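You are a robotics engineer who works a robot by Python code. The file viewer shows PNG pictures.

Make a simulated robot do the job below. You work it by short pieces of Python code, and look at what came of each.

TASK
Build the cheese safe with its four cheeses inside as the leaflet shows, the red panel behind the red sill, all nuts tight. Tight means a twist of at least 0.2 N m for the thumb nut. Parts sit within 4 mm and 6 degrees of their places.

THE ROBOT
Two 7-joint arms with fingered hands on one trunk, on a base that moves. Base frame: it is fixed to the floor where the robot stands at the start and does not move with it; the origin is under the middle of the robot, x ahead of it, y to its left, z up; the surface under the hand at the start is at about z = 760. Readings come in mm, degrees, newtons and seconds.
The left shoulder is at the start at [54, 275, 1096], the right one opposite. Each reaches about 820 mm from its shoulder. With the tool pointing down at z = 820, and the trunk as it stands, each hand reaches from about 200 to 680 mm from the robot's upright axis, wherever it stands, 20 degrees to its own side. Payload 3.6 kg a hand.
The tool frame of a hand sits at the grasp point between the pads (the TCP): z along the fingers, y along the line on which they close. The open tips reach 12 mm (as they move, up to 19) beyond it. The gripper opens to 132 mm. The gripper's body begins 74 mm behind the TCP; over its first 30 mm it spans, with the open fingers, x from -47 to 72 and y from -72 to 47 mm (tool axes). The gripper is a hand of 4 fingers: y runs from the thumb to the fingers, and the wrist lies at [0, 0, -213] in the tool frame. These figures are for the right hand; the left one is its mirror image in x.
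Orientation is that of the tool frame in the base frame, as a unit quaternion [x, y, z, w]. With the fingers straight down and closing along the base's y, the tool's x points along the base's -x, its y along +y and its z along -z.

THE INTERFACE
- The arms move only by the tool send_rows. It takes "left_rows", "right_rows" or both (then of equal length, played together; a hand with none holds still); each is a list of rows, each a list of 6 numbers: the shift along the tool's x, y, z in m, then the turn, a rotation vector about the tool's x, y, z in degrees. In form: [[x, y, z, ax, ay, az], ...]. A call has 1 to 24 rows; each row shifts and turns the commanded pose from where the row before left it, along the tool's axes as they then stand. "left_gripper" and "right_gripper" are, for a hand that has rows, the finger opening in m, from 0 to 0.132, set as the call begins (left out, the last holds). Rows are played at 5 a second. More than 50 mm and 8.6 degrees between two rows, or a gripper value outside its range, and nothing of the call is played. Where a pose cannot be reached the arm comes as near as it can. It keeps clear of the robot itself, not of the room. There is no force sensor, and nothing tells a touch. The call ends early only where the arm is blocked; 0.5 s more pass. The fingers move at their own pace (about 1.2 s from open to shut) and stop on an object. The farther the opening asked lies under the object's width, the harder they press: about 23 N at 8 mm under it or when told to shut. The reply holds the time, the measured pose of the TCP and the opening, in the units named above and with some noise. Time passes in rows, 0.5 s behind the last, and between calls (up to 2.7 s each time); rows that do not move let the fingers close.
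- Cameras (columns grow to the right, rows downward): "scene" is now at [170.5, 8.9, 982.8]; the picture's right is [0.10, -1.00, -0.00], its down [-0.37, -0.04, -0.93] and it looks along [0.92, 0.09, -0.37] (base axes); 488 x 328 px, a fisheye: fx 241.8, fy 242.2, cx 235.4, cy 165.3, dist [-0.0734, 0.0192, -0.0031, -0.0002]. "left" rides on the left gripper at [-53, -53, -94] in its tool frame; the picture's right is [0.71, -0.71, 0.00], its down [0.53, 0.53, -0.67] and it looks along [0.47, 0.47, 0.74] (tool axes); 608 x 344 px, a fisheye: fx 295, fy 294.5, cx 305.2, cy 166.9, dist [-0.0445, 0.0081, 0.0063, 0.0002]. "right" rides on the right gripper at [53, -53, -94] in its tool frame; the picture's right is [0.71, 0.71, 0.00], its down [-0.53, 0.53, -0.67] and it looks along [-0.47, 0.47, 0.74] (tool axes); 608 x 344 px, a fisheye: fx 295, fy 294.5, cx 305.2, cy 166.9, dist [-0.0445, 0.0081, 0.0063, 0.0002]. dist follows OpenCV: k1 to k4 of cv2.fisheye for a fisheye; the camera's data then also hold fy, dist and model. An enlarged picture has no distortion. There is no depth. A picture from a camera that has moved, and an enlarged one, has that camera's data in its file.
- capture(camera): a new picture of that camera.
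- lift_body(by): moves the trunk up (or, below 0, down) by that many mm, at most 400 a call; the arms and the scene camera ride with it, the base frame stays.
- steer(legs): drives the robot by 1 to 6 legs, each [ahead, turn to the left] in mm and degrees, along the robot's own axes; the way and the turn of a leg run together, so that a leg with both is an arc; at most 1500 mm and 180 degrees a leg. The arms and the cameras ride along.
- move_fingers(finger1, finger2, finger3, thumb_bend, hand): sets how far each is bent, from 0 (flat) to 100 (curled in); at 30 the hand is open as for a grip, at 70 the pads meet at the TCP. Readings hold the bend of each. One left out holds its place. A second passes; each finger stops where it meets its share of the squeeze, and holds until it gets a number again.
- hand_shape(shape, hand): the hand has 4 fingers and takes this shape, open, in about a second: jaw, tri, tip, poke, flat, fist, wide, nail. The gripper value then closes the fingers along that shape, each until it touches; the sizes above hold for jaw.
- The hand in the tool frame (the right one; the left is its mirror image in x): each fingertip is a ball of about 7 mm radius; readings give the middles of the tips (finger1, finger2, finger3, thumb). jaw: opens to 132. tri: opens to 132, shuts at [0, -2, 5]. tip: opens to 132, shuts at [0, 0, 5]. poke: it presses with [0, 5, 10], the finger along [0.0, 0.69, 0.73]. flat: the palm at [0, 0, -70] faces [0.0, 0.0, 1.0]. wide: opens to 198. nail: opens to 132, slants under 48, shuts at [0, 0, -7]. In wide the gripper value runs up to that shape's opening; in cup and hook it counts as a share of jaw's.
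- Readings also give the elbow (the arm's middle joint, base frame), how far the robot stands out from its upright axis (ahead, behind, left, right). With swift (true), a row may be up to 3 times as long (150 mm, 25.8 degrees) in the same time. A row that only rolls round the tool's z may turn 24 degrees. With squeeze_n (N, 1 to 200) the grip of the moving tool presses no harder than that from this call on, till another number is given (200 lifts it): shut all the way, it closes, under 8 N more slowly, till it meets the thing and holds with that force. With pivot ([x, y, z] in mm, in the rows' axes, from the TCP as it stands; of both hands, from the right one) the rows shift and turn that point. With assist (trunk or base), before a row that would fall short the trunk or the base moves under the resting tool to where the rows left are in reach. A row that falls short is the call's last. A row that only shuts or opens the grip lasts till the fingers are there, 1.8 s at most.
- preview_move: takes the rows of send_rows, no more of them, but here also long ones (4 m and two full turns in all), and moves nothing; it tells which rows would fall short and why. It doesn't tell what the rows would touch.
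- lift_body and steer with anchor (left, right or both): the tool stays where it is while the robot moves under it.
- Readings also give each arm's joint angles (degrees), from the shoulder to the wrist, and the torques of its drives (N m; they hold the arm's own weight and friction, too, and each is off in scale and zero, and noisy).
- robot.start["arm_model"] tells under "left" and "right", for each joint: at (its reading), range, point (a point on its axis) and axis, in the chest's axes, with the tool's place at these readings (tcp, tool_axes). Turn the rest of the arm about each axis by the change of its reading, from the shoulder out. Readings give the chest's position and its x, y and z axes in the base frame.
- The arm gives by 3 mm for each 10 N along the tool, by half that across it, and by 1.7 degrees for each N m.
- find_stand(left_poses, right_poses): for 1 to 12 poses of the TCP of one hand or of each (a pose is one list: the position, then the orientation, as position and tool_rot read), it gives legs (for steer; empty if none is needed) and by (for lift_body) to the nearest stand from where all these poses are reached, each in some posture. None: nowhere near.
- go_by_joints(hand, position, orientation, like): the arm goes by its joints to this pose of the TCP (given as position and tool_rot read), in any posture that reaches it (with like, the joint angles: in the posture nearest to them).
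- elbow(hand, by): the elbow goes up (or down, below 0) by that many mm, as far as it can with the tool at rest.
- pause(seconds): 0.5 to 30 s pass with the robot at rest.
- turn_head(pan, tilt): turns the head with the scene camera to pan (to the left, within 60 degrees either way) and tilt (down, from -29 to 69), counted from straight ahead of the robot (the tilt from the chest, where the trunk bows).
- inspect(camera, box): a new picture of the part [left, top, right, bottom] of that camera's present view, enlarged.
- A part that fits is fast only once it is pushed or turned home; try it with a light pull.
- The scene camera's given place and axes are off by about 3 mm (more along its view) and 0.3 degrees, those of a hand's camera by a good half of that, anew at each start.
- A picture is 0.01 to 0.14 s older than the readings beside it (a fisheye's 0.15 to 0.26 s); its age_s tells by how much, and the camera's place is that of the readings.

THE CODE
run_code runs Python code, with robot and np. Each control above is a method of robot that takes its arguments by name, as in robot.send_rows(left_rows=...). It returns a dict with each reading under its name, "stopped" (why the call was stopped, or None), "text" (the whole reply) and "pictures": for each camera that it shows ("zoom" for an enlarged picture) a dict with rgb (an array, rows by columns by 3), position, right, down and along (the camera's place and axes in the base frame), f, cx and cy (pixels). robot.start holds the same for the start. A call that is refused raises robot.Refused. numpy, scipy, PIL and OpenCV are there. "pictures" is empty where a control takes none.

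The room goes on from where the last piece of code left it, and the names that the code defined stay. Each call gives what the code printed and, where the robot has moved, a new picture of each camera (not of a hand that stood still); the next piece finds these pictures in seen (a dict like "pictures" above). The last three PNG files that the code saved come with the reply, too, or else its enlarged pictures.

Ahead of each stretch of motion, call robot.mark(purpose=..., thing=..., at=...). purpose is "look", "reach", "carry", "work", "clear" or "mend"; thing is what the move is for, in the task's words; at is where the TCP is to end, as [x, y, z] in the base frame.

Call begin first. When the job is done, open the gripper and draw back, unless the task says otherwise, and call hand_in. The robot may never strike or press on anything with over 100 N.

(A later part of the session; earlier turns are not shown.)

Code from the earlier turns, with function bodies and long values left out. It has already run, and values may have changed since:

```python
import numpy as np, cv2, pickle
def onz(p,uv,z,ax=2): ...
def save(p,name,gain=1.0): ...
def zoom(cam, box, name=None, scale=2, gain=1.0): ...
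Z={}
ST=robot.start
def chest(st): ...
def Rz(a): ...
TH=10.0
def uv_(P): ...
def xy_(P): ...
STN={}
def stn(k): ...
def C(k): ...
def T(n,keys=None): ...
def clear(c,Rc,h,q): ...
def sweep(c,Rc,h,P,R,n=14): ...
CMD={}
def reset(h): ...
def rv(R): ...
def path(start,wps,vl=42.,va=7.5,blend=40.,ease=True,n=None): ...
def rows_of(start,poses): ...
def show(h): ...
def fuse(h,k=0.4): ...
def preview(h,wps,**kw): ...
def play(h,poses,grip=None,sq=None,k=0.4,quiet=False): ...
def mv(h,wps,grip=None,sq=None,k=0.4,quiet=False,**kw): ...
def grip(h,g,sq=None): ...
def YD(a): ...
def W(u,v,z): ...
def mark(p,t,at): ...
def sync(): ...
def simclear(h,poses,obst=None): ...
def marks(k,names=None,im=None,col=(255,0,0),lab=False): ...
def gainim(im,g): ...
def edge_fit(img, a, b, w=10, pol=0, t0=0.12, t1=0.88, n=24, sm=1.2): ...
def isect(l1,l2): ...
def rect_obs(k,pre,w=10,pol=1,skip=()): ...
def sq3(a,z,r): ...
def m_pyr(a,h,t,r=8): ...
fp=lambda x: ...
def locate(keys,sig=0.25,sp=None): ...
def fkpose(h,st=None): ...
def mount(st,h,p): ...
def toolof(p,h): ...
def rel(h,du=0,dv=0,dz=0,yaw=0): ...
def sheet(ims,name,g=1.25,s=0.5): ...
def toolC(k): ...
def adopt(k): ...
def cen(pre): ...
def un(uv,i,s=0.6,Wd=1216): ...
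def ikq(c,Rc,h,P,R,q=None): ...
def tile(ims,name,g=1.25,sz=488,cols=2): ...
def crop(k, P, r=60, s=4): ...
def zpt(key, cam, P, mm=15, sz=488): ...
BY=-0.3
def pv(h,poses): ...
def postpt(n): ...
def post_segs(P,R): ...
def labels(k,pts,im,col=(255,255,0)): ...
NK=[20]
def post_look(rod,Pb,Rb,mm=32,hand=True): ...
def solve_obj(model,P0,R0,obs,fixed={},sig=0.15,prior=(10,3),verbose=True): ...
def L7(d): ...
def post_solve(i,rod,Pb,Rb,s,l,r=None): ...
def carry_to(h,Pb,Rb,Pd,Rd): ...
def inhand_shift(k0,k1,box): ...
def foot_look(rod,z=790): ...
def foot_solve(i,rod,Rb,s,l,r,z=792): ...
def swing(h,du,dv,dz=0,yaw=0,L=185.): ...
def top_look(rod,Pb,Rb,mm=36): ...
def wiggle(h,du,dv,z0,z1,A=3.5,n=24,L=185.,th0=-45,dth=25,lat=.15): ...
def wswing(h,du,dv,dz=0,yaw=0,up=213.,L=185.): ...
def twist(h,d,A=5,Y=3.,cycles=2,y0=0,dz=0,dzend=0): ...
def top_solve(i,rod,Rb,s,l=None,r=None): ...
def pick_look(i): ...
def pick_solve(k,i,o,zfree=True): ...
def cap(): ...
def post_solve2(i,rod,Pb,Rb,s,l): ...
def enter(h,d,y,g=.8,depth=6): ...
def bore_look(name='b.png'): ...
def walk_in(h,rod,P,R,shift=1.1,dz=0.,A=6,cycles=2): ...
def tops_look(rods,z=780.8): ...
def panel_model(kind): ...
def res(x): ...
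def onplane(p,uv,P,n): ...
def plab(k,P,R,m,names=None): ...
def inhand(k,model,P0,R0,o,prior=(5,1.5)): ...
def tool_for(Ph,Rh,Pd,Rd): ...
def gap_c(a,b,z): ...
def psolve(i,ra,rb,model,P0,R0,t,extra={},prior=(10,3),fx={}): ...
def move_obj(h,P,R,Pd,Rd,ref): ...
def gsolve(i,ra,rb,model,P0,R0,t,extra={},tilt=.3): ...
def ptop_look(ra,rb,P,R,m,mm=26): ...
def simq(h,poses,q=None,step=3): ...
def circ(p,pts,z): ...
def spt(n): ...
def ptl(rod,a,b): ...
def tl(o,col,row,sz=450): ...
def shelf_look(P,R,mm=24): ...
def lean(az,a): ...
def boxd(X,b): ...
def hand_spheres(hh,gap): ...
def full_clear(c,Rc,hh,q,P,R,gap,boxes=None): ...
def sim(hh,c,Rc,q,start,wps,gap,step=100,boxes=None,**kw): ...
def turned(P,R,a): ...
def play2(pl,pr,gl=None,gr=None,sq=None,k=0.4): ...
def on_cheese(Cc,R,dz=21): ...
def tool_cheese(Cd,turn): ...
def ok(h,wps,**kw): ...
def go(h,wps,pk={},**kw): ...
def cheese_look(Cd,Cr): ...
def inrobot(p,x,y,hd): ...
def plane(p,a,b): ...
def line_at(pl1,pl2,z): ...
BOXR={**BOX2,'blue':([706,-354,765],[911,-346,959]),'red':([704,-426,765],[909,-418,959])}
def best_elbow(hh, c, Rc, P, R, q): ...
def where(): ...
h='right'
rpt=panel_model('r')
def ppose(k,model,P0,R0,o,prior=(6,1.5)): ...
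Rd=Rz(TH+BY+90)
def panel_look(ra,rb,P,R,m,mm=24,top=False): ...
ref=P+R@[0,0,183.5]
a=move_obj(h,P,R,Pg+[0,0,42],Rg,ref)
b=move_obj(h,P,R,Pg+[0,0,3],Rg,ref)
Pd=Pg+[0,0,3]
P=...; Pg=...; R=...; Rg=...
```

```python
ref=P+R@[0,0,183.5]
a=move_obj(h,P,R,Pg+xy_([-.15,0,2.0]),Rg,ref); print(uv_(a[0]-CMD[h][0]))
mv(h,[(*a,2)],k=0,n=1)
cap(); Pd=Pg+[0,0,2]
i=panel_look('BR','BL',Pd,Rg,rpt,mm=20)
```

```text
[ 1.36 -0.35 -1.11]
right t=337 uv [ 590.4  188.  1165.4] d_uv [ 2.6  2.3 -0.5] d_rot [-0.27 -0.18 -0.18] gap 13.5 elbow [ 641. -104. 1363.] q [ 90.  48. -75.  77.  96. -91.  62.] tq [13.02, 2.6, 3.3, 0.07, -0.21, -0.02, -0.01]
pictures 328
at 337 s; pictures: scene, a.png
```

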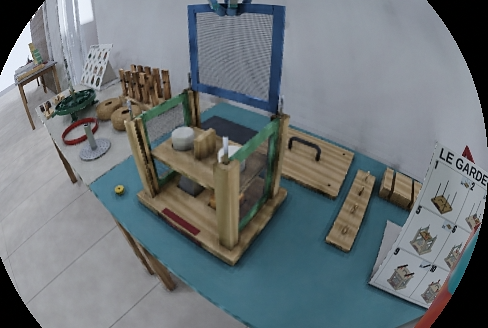

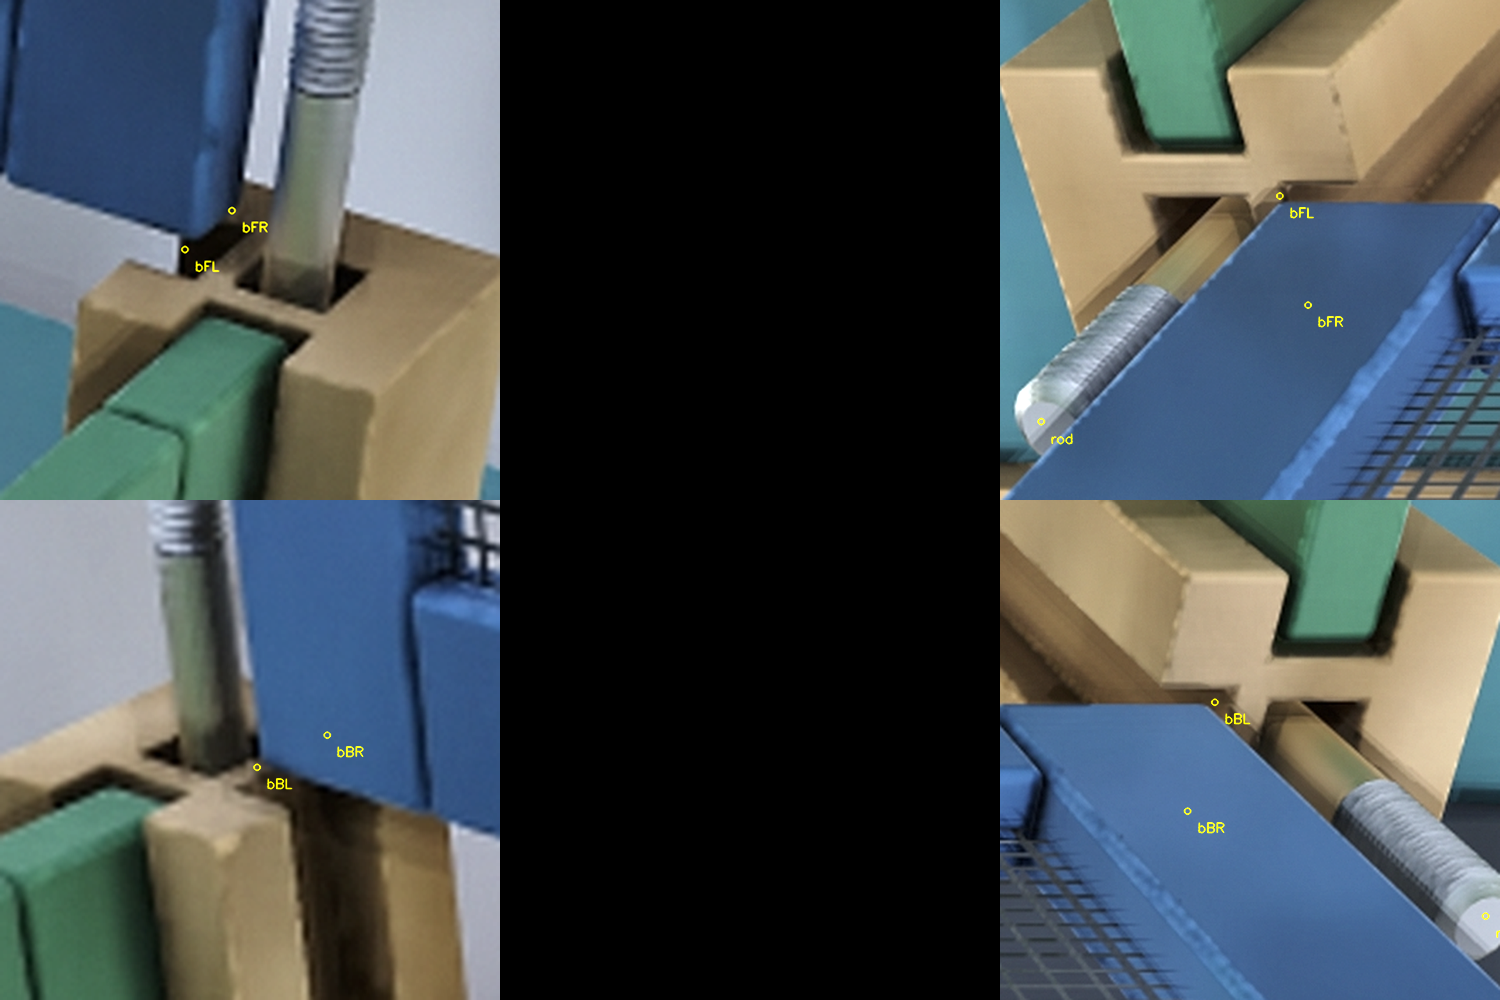

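```python
a=rel(h,0,0,-7.5)
mv(h,[(*a,2.5)],k=0)
cap(); Pd=Pg+[0,0,-4.8]
i=panel_look('BR','BL',Pd,Rg,rpt,mm=20)
```

```text
right t=338 uv [ 590.4  188.1 1158.2] d_uv [ 2.6  2.4 -0.2] d_rot [-0.32 -0.28 -0.19] gap 13.5 elbow [ 638. -104. 1360.] q [ 89.  48. -75.  76.  96. -90.  62.] tq [12.96, 3.16, 3.41, 0.33, -0.23, 0.05, 0.01]
pictures 329
at 338 s; pictures: scene, right, a.png
```

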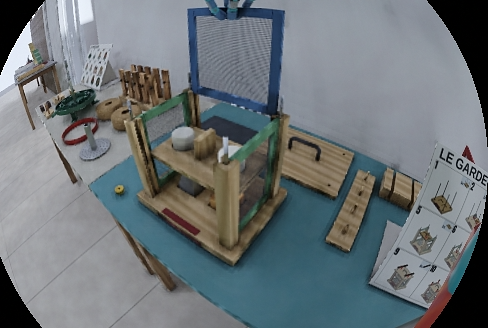

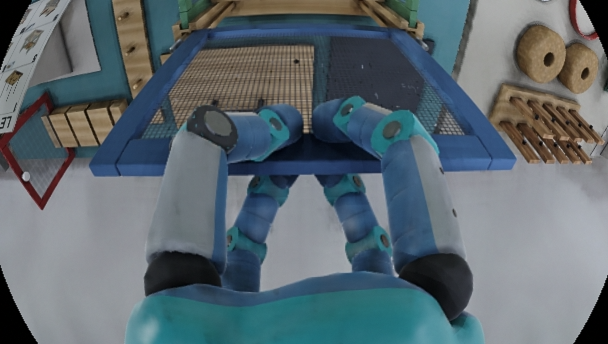

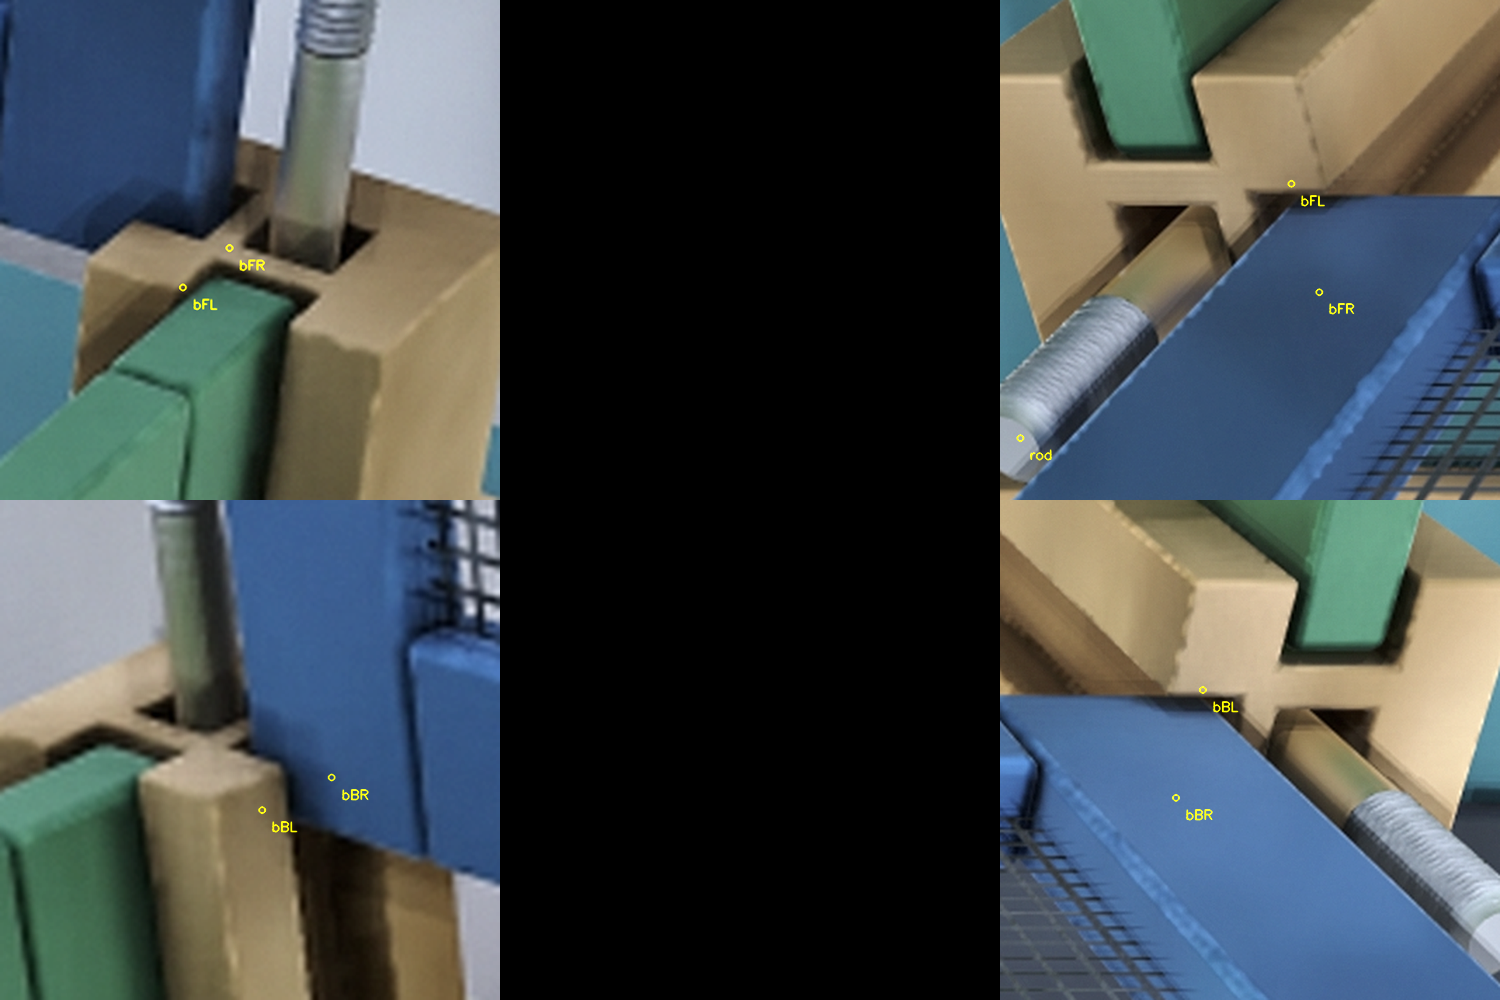

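```python
a=rel(h,0,0,-150)
go(h,[(*a,16)],k=0)
cap(); Pd=Pg+[0,0,-154.8]
i=panel_look('BR','BL',Pd,Rg,rpt,mm=26,top=True)
```

```text
right t=341 uv [ 590.2  187.9 1007.5] d_uv [ 2.4  2.1 -0.9] d_rot [-0.21 -0.08 -0.29] gap 13.4 elbow [ 641.  -96. 1285.] q [ 77.  42. -81.  74.  87. -75.  62.] tq [13.57, 3.5, 3.26, 1.22, -0.22, -0.04, 0.03]
pictures 330
at 341 s; pictures: scene, right, a.png
```

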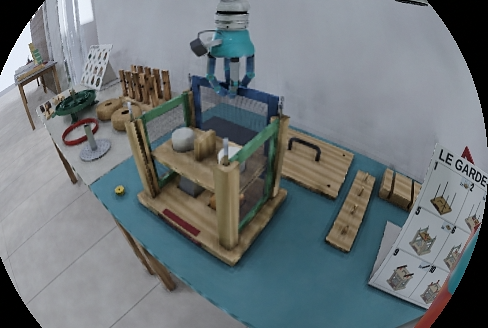

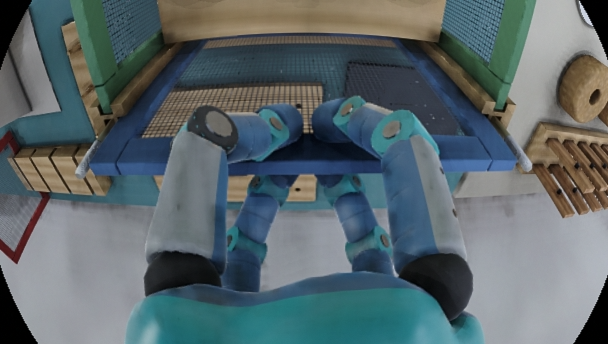

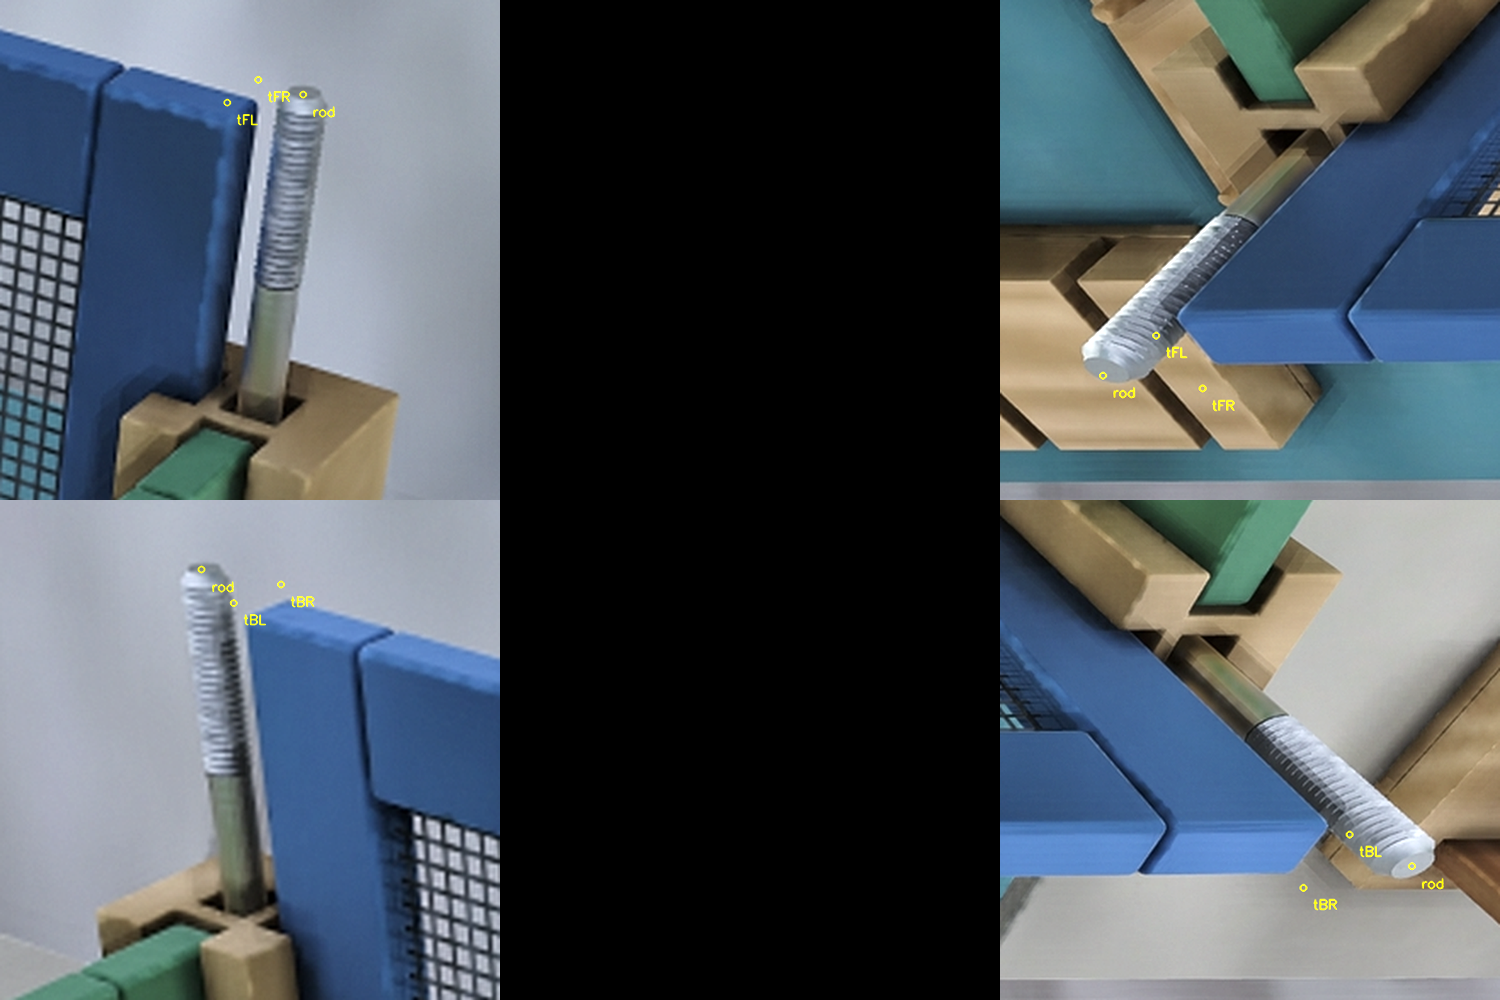

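```python
b=rel(h,0,0,-33); c_=rel(h,0,0,-40)
go(h,[(*b,12),(*c_,3.5)],k=0,blend=3)
cap(); Pd=np.r_[Pg[:2],785.6]
i=panel_look('BR','BL',Pd,Rg,rpt,mm=22,top=True)
```

```text
right t=342 uv [591.3 188.7 967.4] d_uv [ 3.5  2.9 -1. ] d_rot [-0.32 -0.28 -0.19] gap 13.4 elbow [ 633.  -94. 1265.] q [ 74.  40. -82.  71.  85. -72.  61.] tq [11.87, 3.31, 2.43, 1.11, -0.15, -0.41, 0.0]
pictures 331
at 342 s; pictures: scene, right, a.png
```

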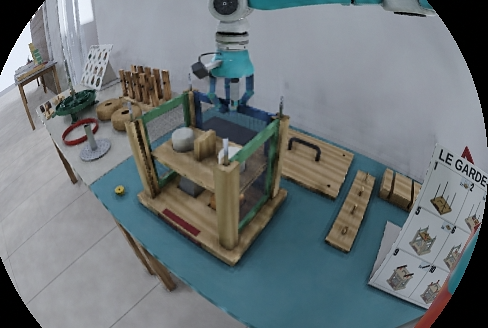

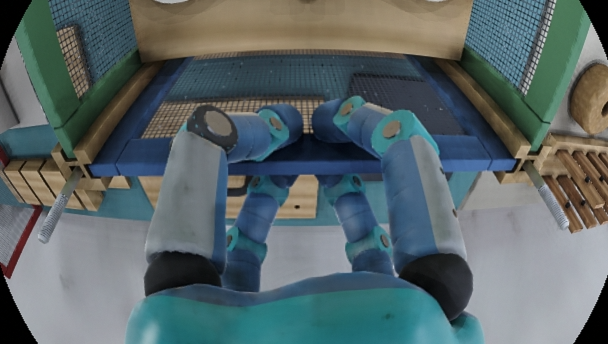

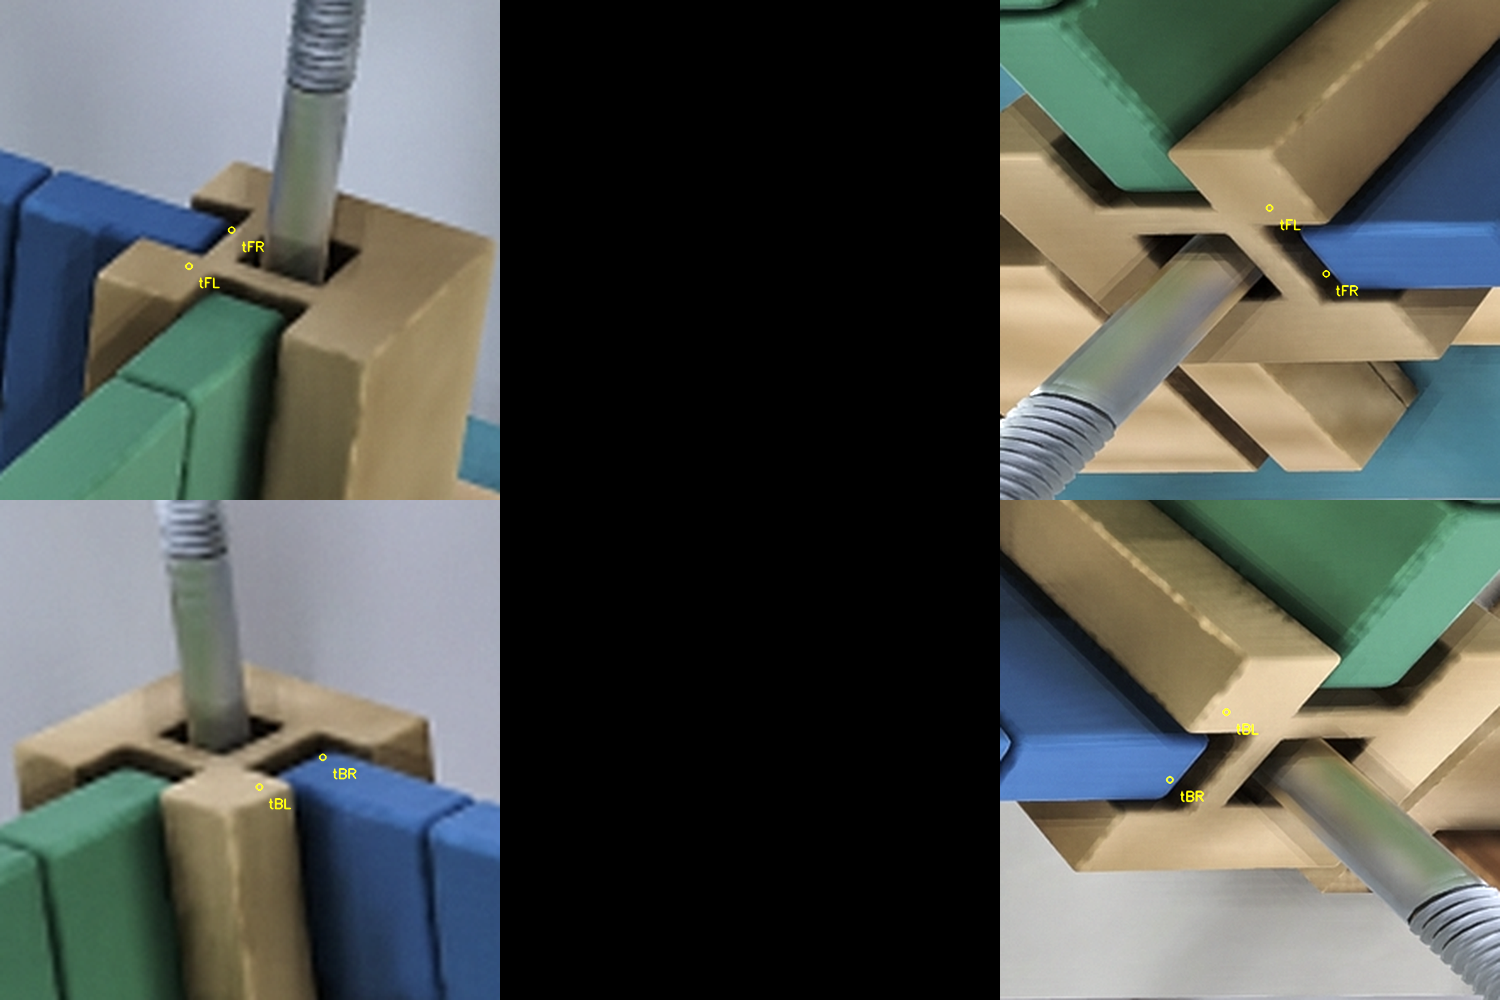

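```python
P0,R0=CMD[h]
Prd=W(806.6,-422,764.7); Rrd=Rz(TH-1.85); topr=Prd+[0,0,193.6]; RG=YD(-135-1.85); Gr=topr+Rrd@[0,13,-7]
mark('clear','blue panel',P0+[0,0,105])
mv(h,[(P0+[0,0,2],R0)],grip=46,k=0,n=3)
fuse(h,.8); P0,R0=CMD[h]
wps=[(P0+[0,0,110],R0,35),(W(700,-100,1095),YD(-85)),(Gr+xy_([-15,35,110]),YD(-130)),(Gr+[0,0,38],RG,30)]
c,Rc=chest(ST); q=sim(h,c,Rc,np.array(ST['right_joint angles']),CMD[h],wps,71,boxes={k:v for k,v in BOXR.items() if k!='blue'},va=8.4)
mark('reach','red panel',Gr)
assert ok(h,wps,va=8.4); ps=path(CMD[h],wps,va=8.4)
play(h,ps,grip=72)
cap()
NK[0]+=1; kg=f'r{NK[0]}'; Z[kg]=zoom('right',[110,0,500,210],None,2); save(plab(kg,Prd,Rrd,rpt,['bFL','bBL','tMR','tML','tFL','tBL']),'a.png',1.3); print(kg)
```

```text
right t=344 uv [591.3 189.2 970.1] d_uv [ 3.5  3.4 -0.3] d_rot [-0.32 -0.28 -0.19] gap 46.4 elbow [ 632.  -96. 1266.] q [ 74.  40. -82.  71.  85. -72.  61.] tq [13.32, 3.35, 3.11, 1.34, -0.21, -0.1, 0.03]
  n 22 err 0.0 end q [  54.  120. -111.   96.  122.  -40.   73.] elbow [ 621. -473. 1418.] j7 61.0 88.0 j6 82.0 {'hand': (21, 'red', 21)}
right t=349 uv [ 806.9 -407.3  984.7] d_uv [-0.1  1.7 -4.6] d_rot [0.04 0.25 0.24] gap 71.0 elbow [ 623. -469. 1413.] q [  54.  120. -113.   96.  123.  -39.   72.] tq [1.28, 6.15, 1.86, -1.53, -0.25, 0.0, 0.03]
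r332
at 349 s; pictures: scene, right, a.png
```

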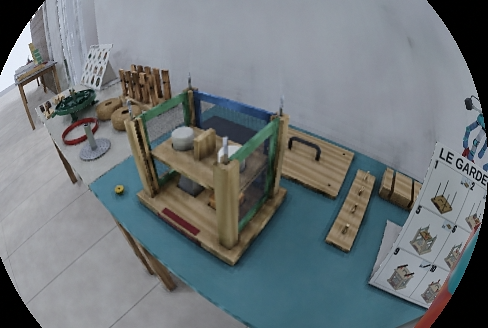

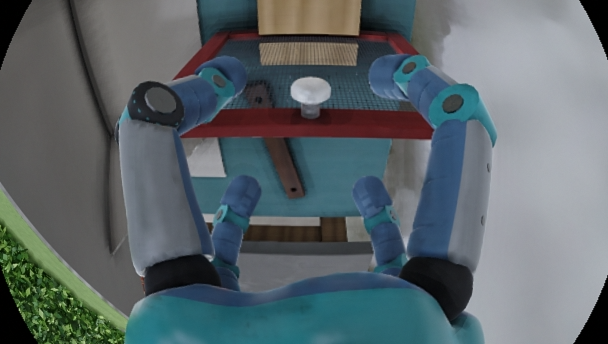

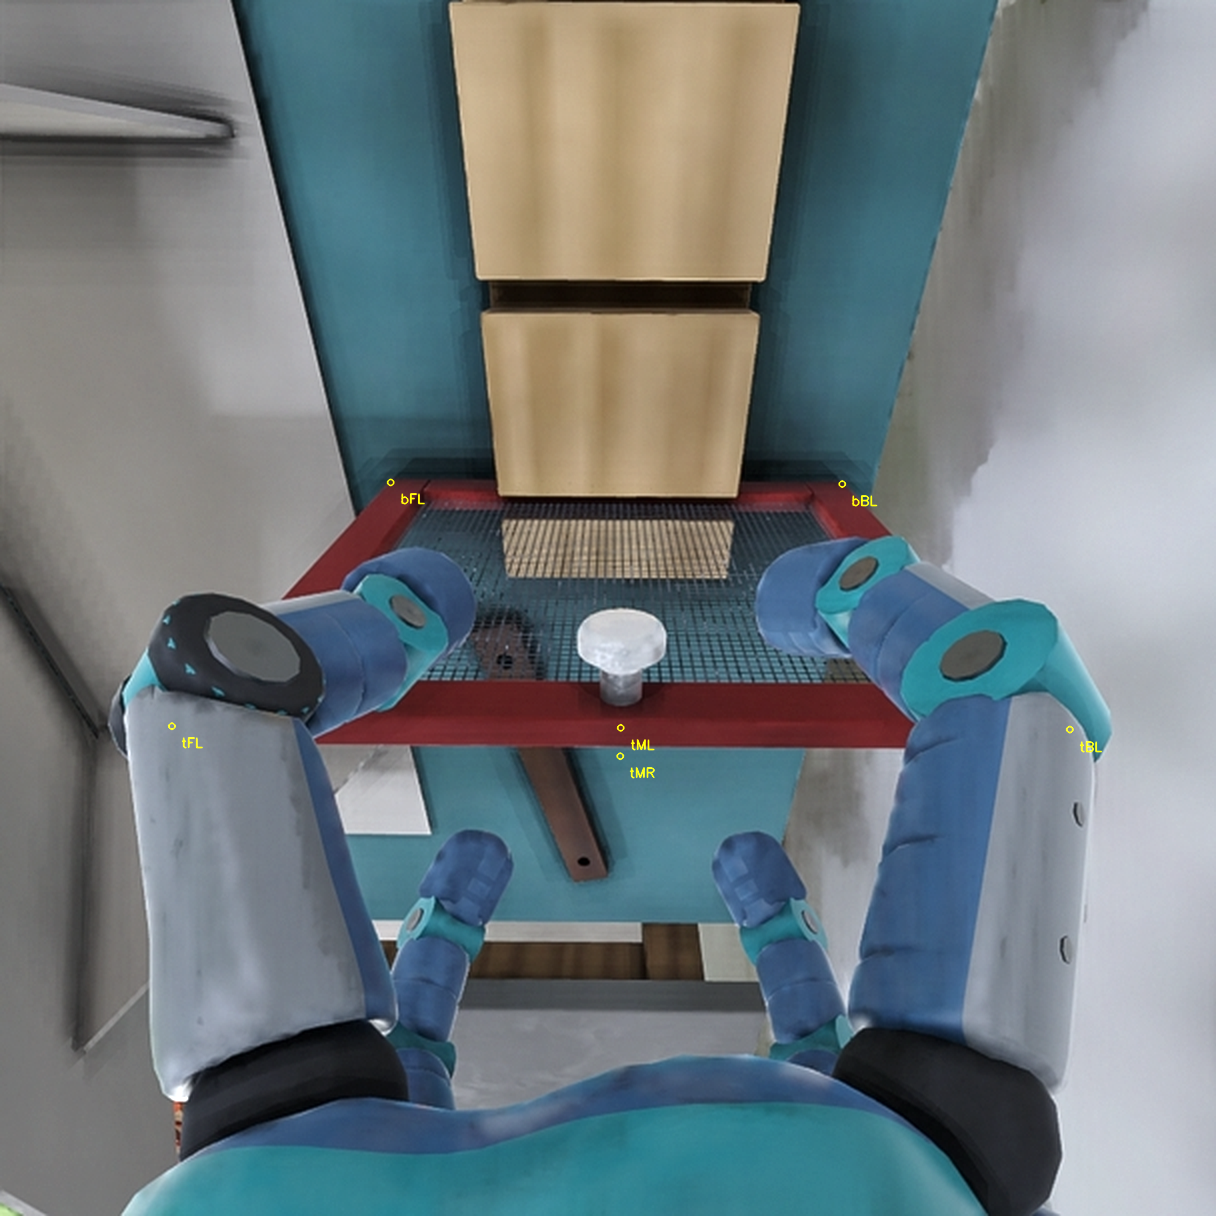

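```python
p=C('r332'); fe=onz(p,(621,746),958.0); kn=onz(p,(622,640),949); print(uv_(fe),uv_(kn),uv_(toolC('r332')[0]),np.linalg.norm(onz(p,(577,640),949)-onz(p,(666,640),949)))
print('bar2',uv_(onz(p,(507,661),770.5)),uv_(onz(p,(584,861),770.5)),'corners',uv_(onz(p,(572,881),770.5)),uv_(onz(p,(608,877),770.5)))
adopt('r332')
topr=fe+Rrd@[0,3.8,.3]; topr=topr+Rrd[:,0]*((kn-topr)@Rrd[:,0]); Gr=topr+Rrd@[0,13,-7]; print(uv_(Gr))
go(h,[(Gr+[0,0,15],RG,14),(Gr,RG,10)],k=0)
cap()
NK[0]+=1; kg=f'r{NK[0]}'; Z[kg]=zoom('right',[110,0,500,210],None,2); save(plab(kg,topr-[0,0,193.6],Rrd,rpt,['bFL','bBL','tMR','tML','tFL','tBL']),'a.png',1.3); print(kg,uv_(toolC(kg)[0]-Gr))
```

```text
[ 806.8  -423.42  958.  ] [ 807.51 -401.24  949.  ] [ 806.01 -410.92  985.39] 19.606024769346924
bar2 [ 746.56 -502.45  770.5 ] [ 779.09 -657.64  770.5 ] corners [ 769.35 -678.06  770.5 ] [ 795.25 -674.51  770.5 ]
adopt [-0.97 -2.59 -2.07] [-0.    0.14  0.05]
[ 807.33 -406.62  951.3 ]
right t=350 uv [ 806.9 -405.   952.2] d_uv [-0.4  1.6  0.9] d_rot [ 0.39 -0.12 -0.07] gap 71.0 elbow [ 638. -456. 1399.] q [  53.  115. -116.   93.  126.  -33.   71.] tq [1.88, 6.66, 1.33, -1.92, -0.24, 0.04, 0.03]
r333 [-0.55  2.04 -1.13]
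at 350 s; pictures: scene, right, a.png
```

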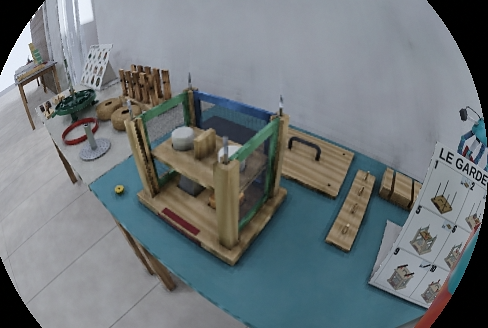

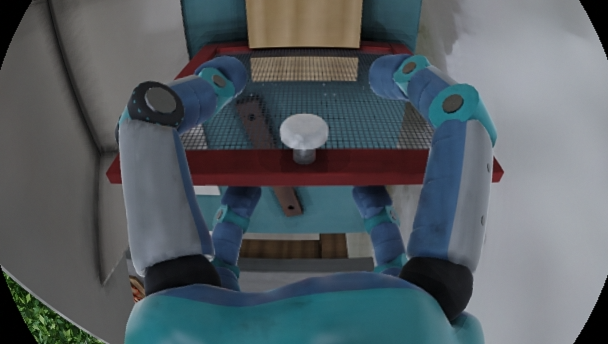

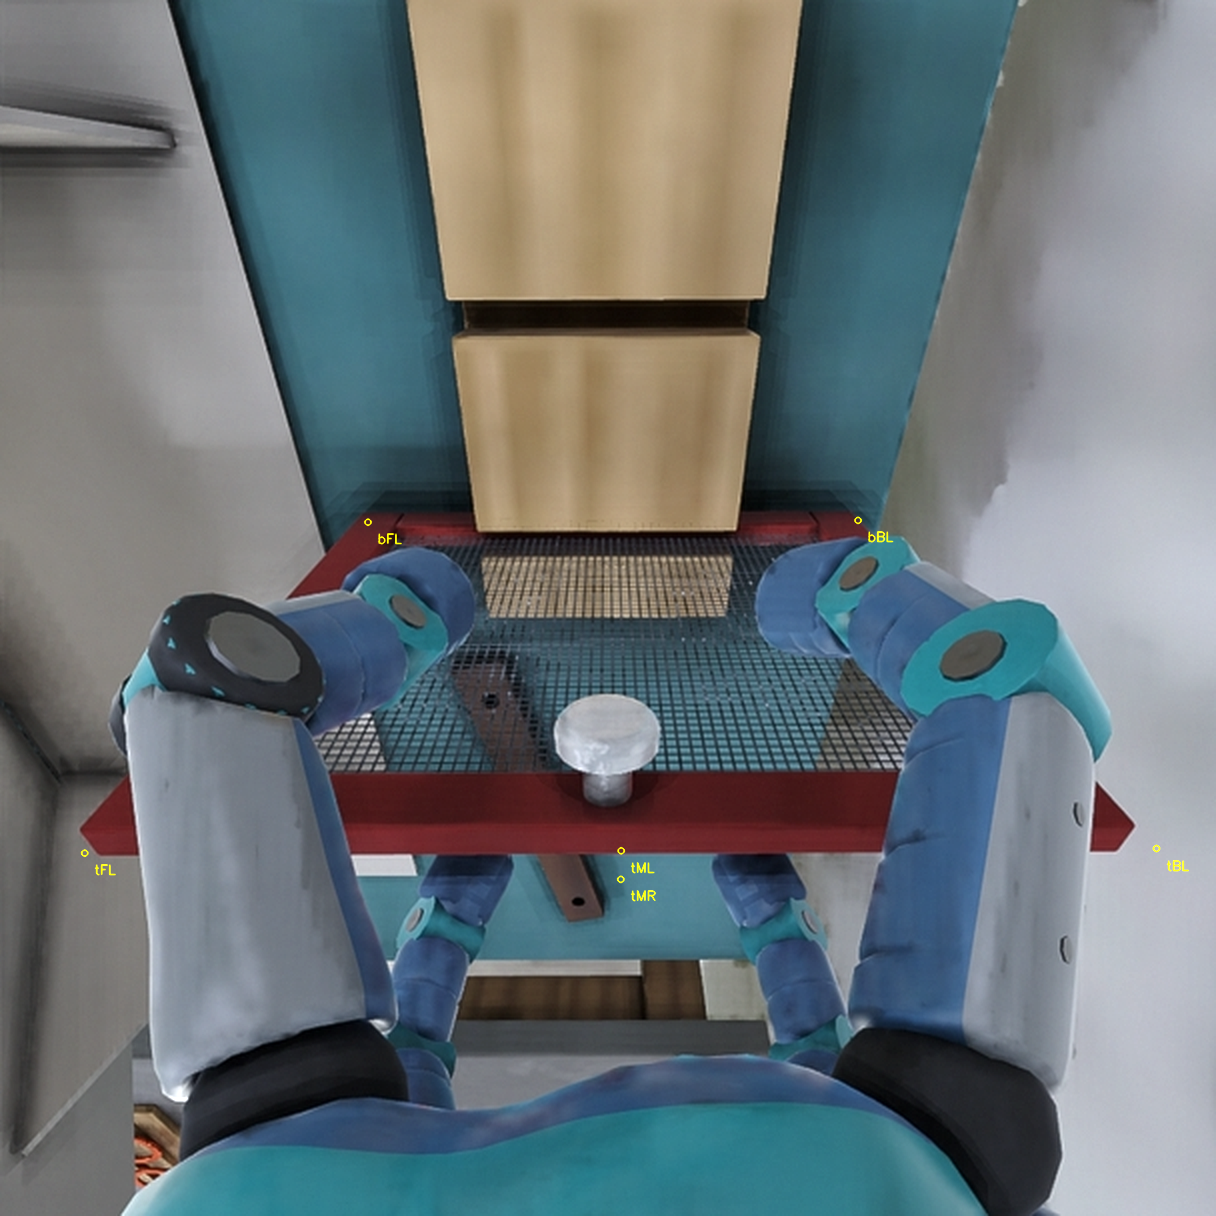

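```python
Ph,Rh=inhand('r333',rpt,topr-[0,0,193.6],Rrd,dict(tFL=(80,831),tFR=(95,857),tBL=(1135,826),tBR=(1119,851),bFL=(364,513),bBL=(852,511)),prior=(10,3))
Pt_,Rt_=toolC('r333'); d=(Rt_@(Ph+Rh@[0,0,193.6]))@Rrd; print('top - tcp (along, across, up)',d)
```

```text
res [-3.3 -1.8  3.8  1.3  2.7 -1.9 -2.8  2.6 -0.2  0.6 -0.6 -0.6] shift [-2.14  2.38 -3.9 ] rot [-0.08 -0.18  0.21]
top - tcp (along, across, up) [ -2.22 -12.48   4.23]
at 350 s; pictures: none, as the robot has not moved
```

```python
a=rel(h,-2.0,0,-2.4); mv(h,[(*a,3)],k=0,n=1)
grip(h,0,20)
NK[0]+=1; k0=f'r{NK[0]}'; cap(); Z[k0]=zoom('right',[110,0,500,210],None,2)
save(Z[k0]['rgb'][400:950],'a.png',1.3)
```

```text
right t=350 uv [ 804.8 -404.2  948.5] d_uv [-0.5  2.4 -0.4] d_rot [ 0.32 -0.26 -0.07] gap 71.0 elbow [ 640. -456. 1395.] q [  52.  114. -116.   94.  126.  -33.   71.] tq [1.88, 6.81, 1.21, -1.63, -0.25, 0.07, 0.03]
right t=353 uv [ 804.9 -404.7  948. ] d_uv [-0.5  1.9 -0.9] d_rot [ 0.32 -0.26 -0.07] gap 18.9 elbow [ 640. -456. 1395.] q [  52.  114. -116.   94.  126.  -32.   71.] tq [2.7, 6.24, 1.82, -2.0, -0.21, 0.01, -0.03]
  tips [[14.9, -0.2, 2.5], [-0.4, 10.7, 3.0], [-11.5, 0.7, 2.3], [-0.1, -13.5, 3.5]] bend [67.0, 69.0, 69.0, 65.0]
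at 353 s; pictures: scene, right, a.png
```

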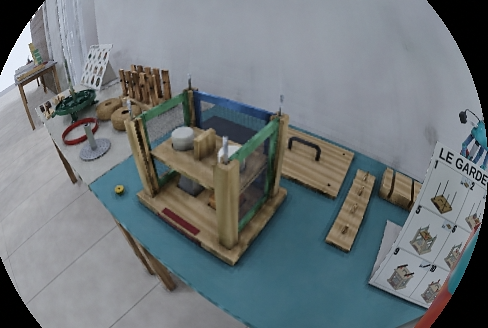

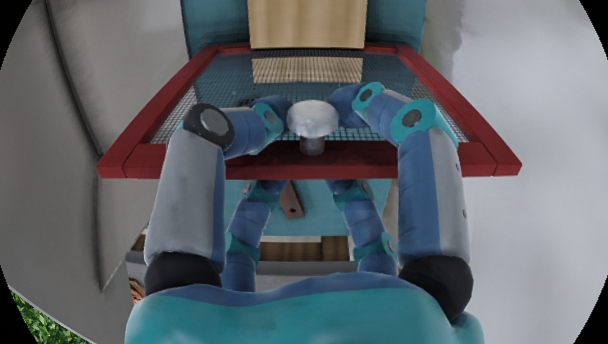

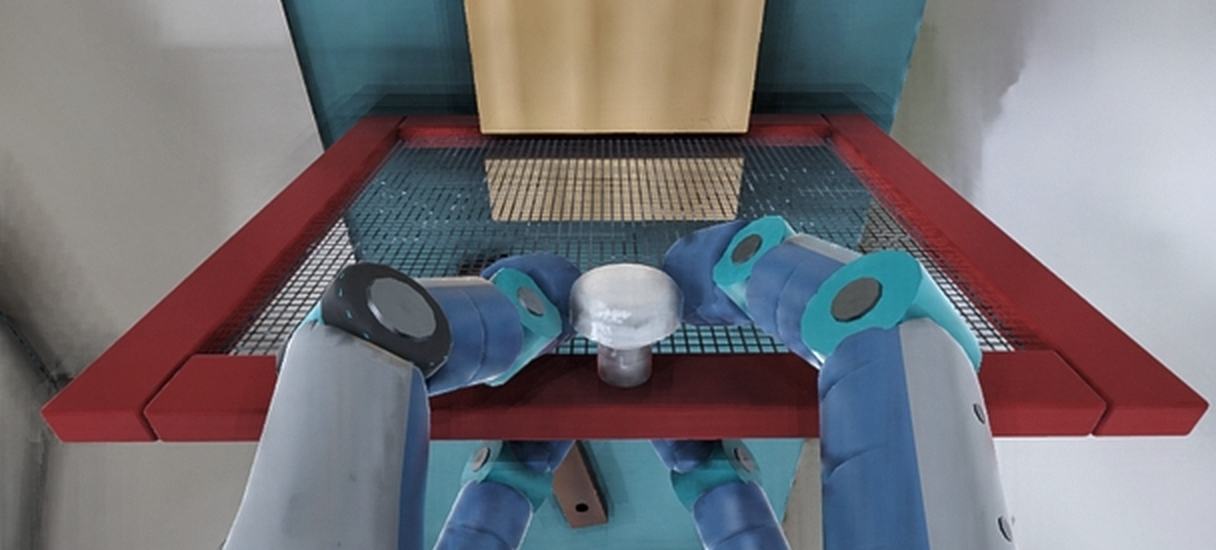

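```python
Ph,Rh=inhand(k0,rpt,topr-[0,0,193.6],Rrd,dict(tFL=(40,812),tFR=(59,843),tBL=(1209,806),tBR=(1191,835),bFL=(360,516),bBL=(862,514)),prior=(15,5))
Pt_,Rt_=toolC(k0); d=(Rt_@(Ph+Rh@[0,0,193.6]))@Rrd; print('top - tcp (along, across, up)',d,'foot',(Rt_@Ph)@Rrd)
print('rack corners',[uv_(onz(C(k),uv,795)).round(1) for k,uv in (('r332',(499,496)),('r332',(738,497)),('r333',(477,531)),('r333',(738,531)),(k0,(483,534)),(k0,(749,533)))])
NK[0]+=1; k=zpt(f'r{NK[0]}','right',Pt_,30,800); save(Z[k],'a.png',1.4)
```

```text
res [-2.8 -1.6  2.8  2.3  3.7 -2.9 -4.   2.7  2.2 -1.1 -1.6  0.3] shift [-1.74  0.6  -0.37] rot [-3.14  0.66 -0.31]
top - tcp (along, across, up) [ 2.19 -1.67 11.  ] foot [   0.28  -12.33 -182.3 ]
rack corners [array([ 758.3, -413.6,  795. ]), array([ 857.1, -416.9,  795. ]), array([ 756.2, -408.1,  795. ]), array([ 853.9, -411.6,  795. ]), array([ 757.3, -410.7,  795. ]), array([ 855.8, -413.9,  795. ])]
at 353 s; pictures: a.png
```

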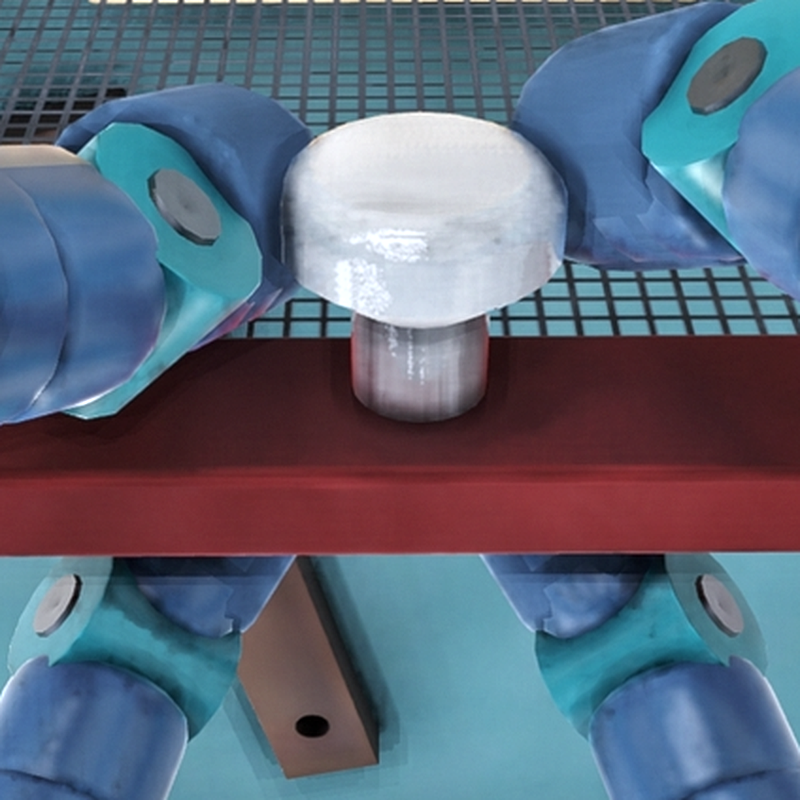

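```python
mark('carry','red panel into the front grooves, behind the red sill',W(417,189,968))
P0,R0=CMD[h]; up_=(Rt_@Rh)[:,2]
mv(h,[(P0+up_*8,R0,4),(P0+up_*22,R0,5)],k=0,blend=3)
cap(); NK[0]+=1; kg=f'r{NK[0]}'; Z[kg]=zoom('right',[100,0,510,210],None,2); print(kg,ST['right_fingertips'])
save(Z[kg]['rgb'][400:950],'a.png',1.3)
```

```text
right t=355 uv [ 805.2 -404.1  971. ] d_uv [-0.4  1.4  0.1] d_rot [ 0.03 -0.11 -0.33] gap 18.4 elbow [ 629. -465. 1404.] q [  53.  118. -113.   96.  122.  -36.   74.] tq [2.07, 5.86, 2.08, -1.58, -0.14, 0.16, -0.01]
r336 [[12.7, -0.3, 1.2], [-0.1, 9.9, 3.4], [-11.5, 0.7, 2.3], [-0.5, -11.6, 4.1]]
at 355 s; pictures: scene, right, a.png
```

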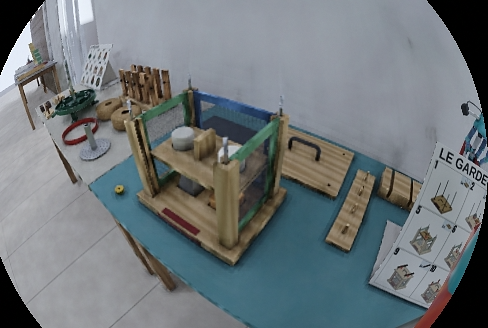

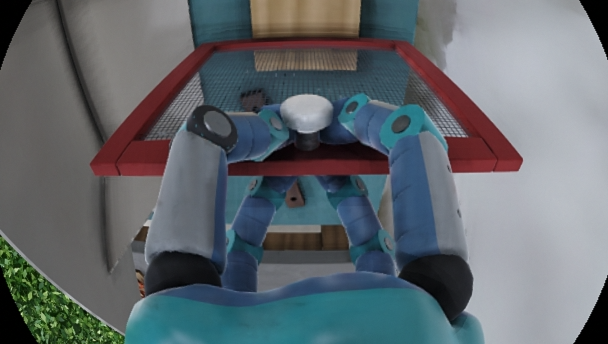

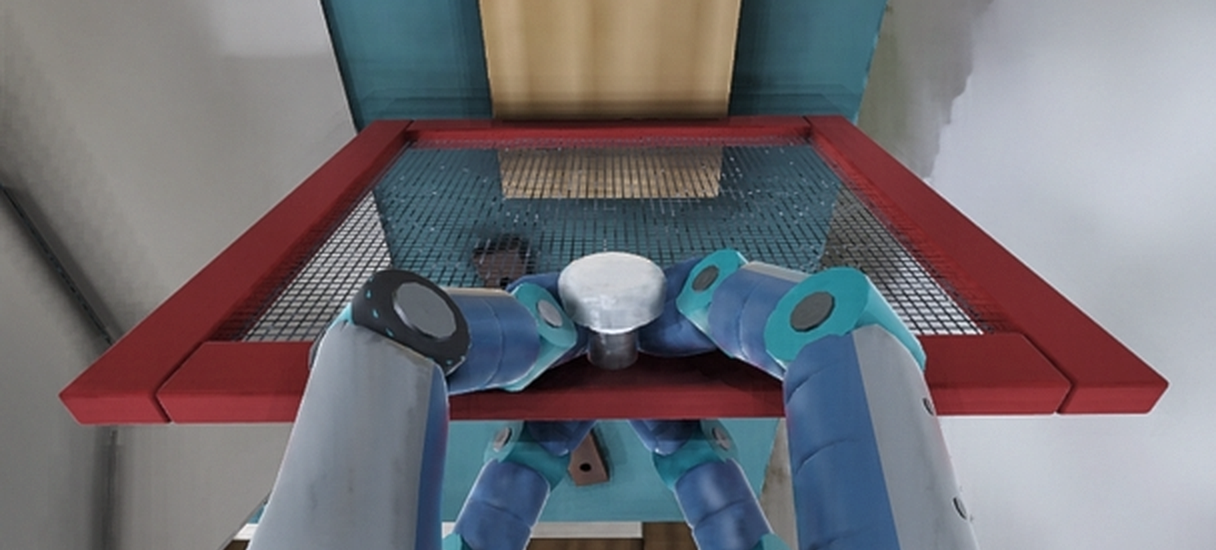

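```python
Ph,Rh=inhand(kg,rpt,topr-[0,0,171],Rrd,dict(tFL=(58,796),tFR=(76,825),tBL=(1169,784),tBR=(1149,813),bFL=(373,521),bBL=(843,516)),prior=(15,5))
Pt_,Rt_=toolC(kg); print('top - tcp',(Rt_@(Ph+Rh@[0,0,193.6]))@Rrd,'foot',(Rt_@Ph)@Rrd)
Rd=Rz(TH+BY+90); Pd=gap_c('FR','FL',1034)
Pe,Re=tool_for(Ph,Rh,Pd,Rd); print(uv_(Pe),uv_(rv(Re@YD(-45).T)))
fuse(h,.6); P0,R0=CMD[h]; Rv=Rz(-91.5)@Re
wps=[(P0+up_*25,R0,10),(P0+[0,0,80],Rv,22),(W(805,-340,1238),Rz(5)@Rv),(W(690,-80,1252),Rz(45)@Rv),(Pe+xy_([25,-25,24]),Re),(Pe,Re,12)]
go(h,wps,k=0,vl=36,va=7.5)
cap(); i=panel_look('FR','FL',Pd,Rd,rpt)
NK[0]+=1; kg2=f'r{NK[0]}'; Z[kg2]=zoom('right',[100,0,510,210],None,2); print(kg2); save(Z[kg2]['rgb'][400:950],'b.png',1.3)
```

```text
res [-3.3 -2.   3.5  2.   2.2 -2.1 -2.3  2.5  1.4 -0.2 -1.6 -0.4] shift [-2.83  5.27  1.5 ] rot [-3.17  0.27  0.23]
top - tcp [-0.92  1.54 11.92] foot [  -1.47   -9.19 -181.38]
[ 431.23  190.23 1215.62] [ 0.29  3.12 -0.81]
right t=364 uv [ 430.2  190.7 1219.1] d_uv [-1.1  0.5  3.5] d_rot [ 0.31  0.05 -0.34] gap 19.8 elbow [ 593.  -52. 1368.] q [  93.   35.  -63.   83.   99. -100.   85.] tq [13.03, 2.97, 3.48, 0.49, -0.15, -0.02, 0.01]
pictures 337
r338
at 364 s; pictures: scene, right, a.png, b.png
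```

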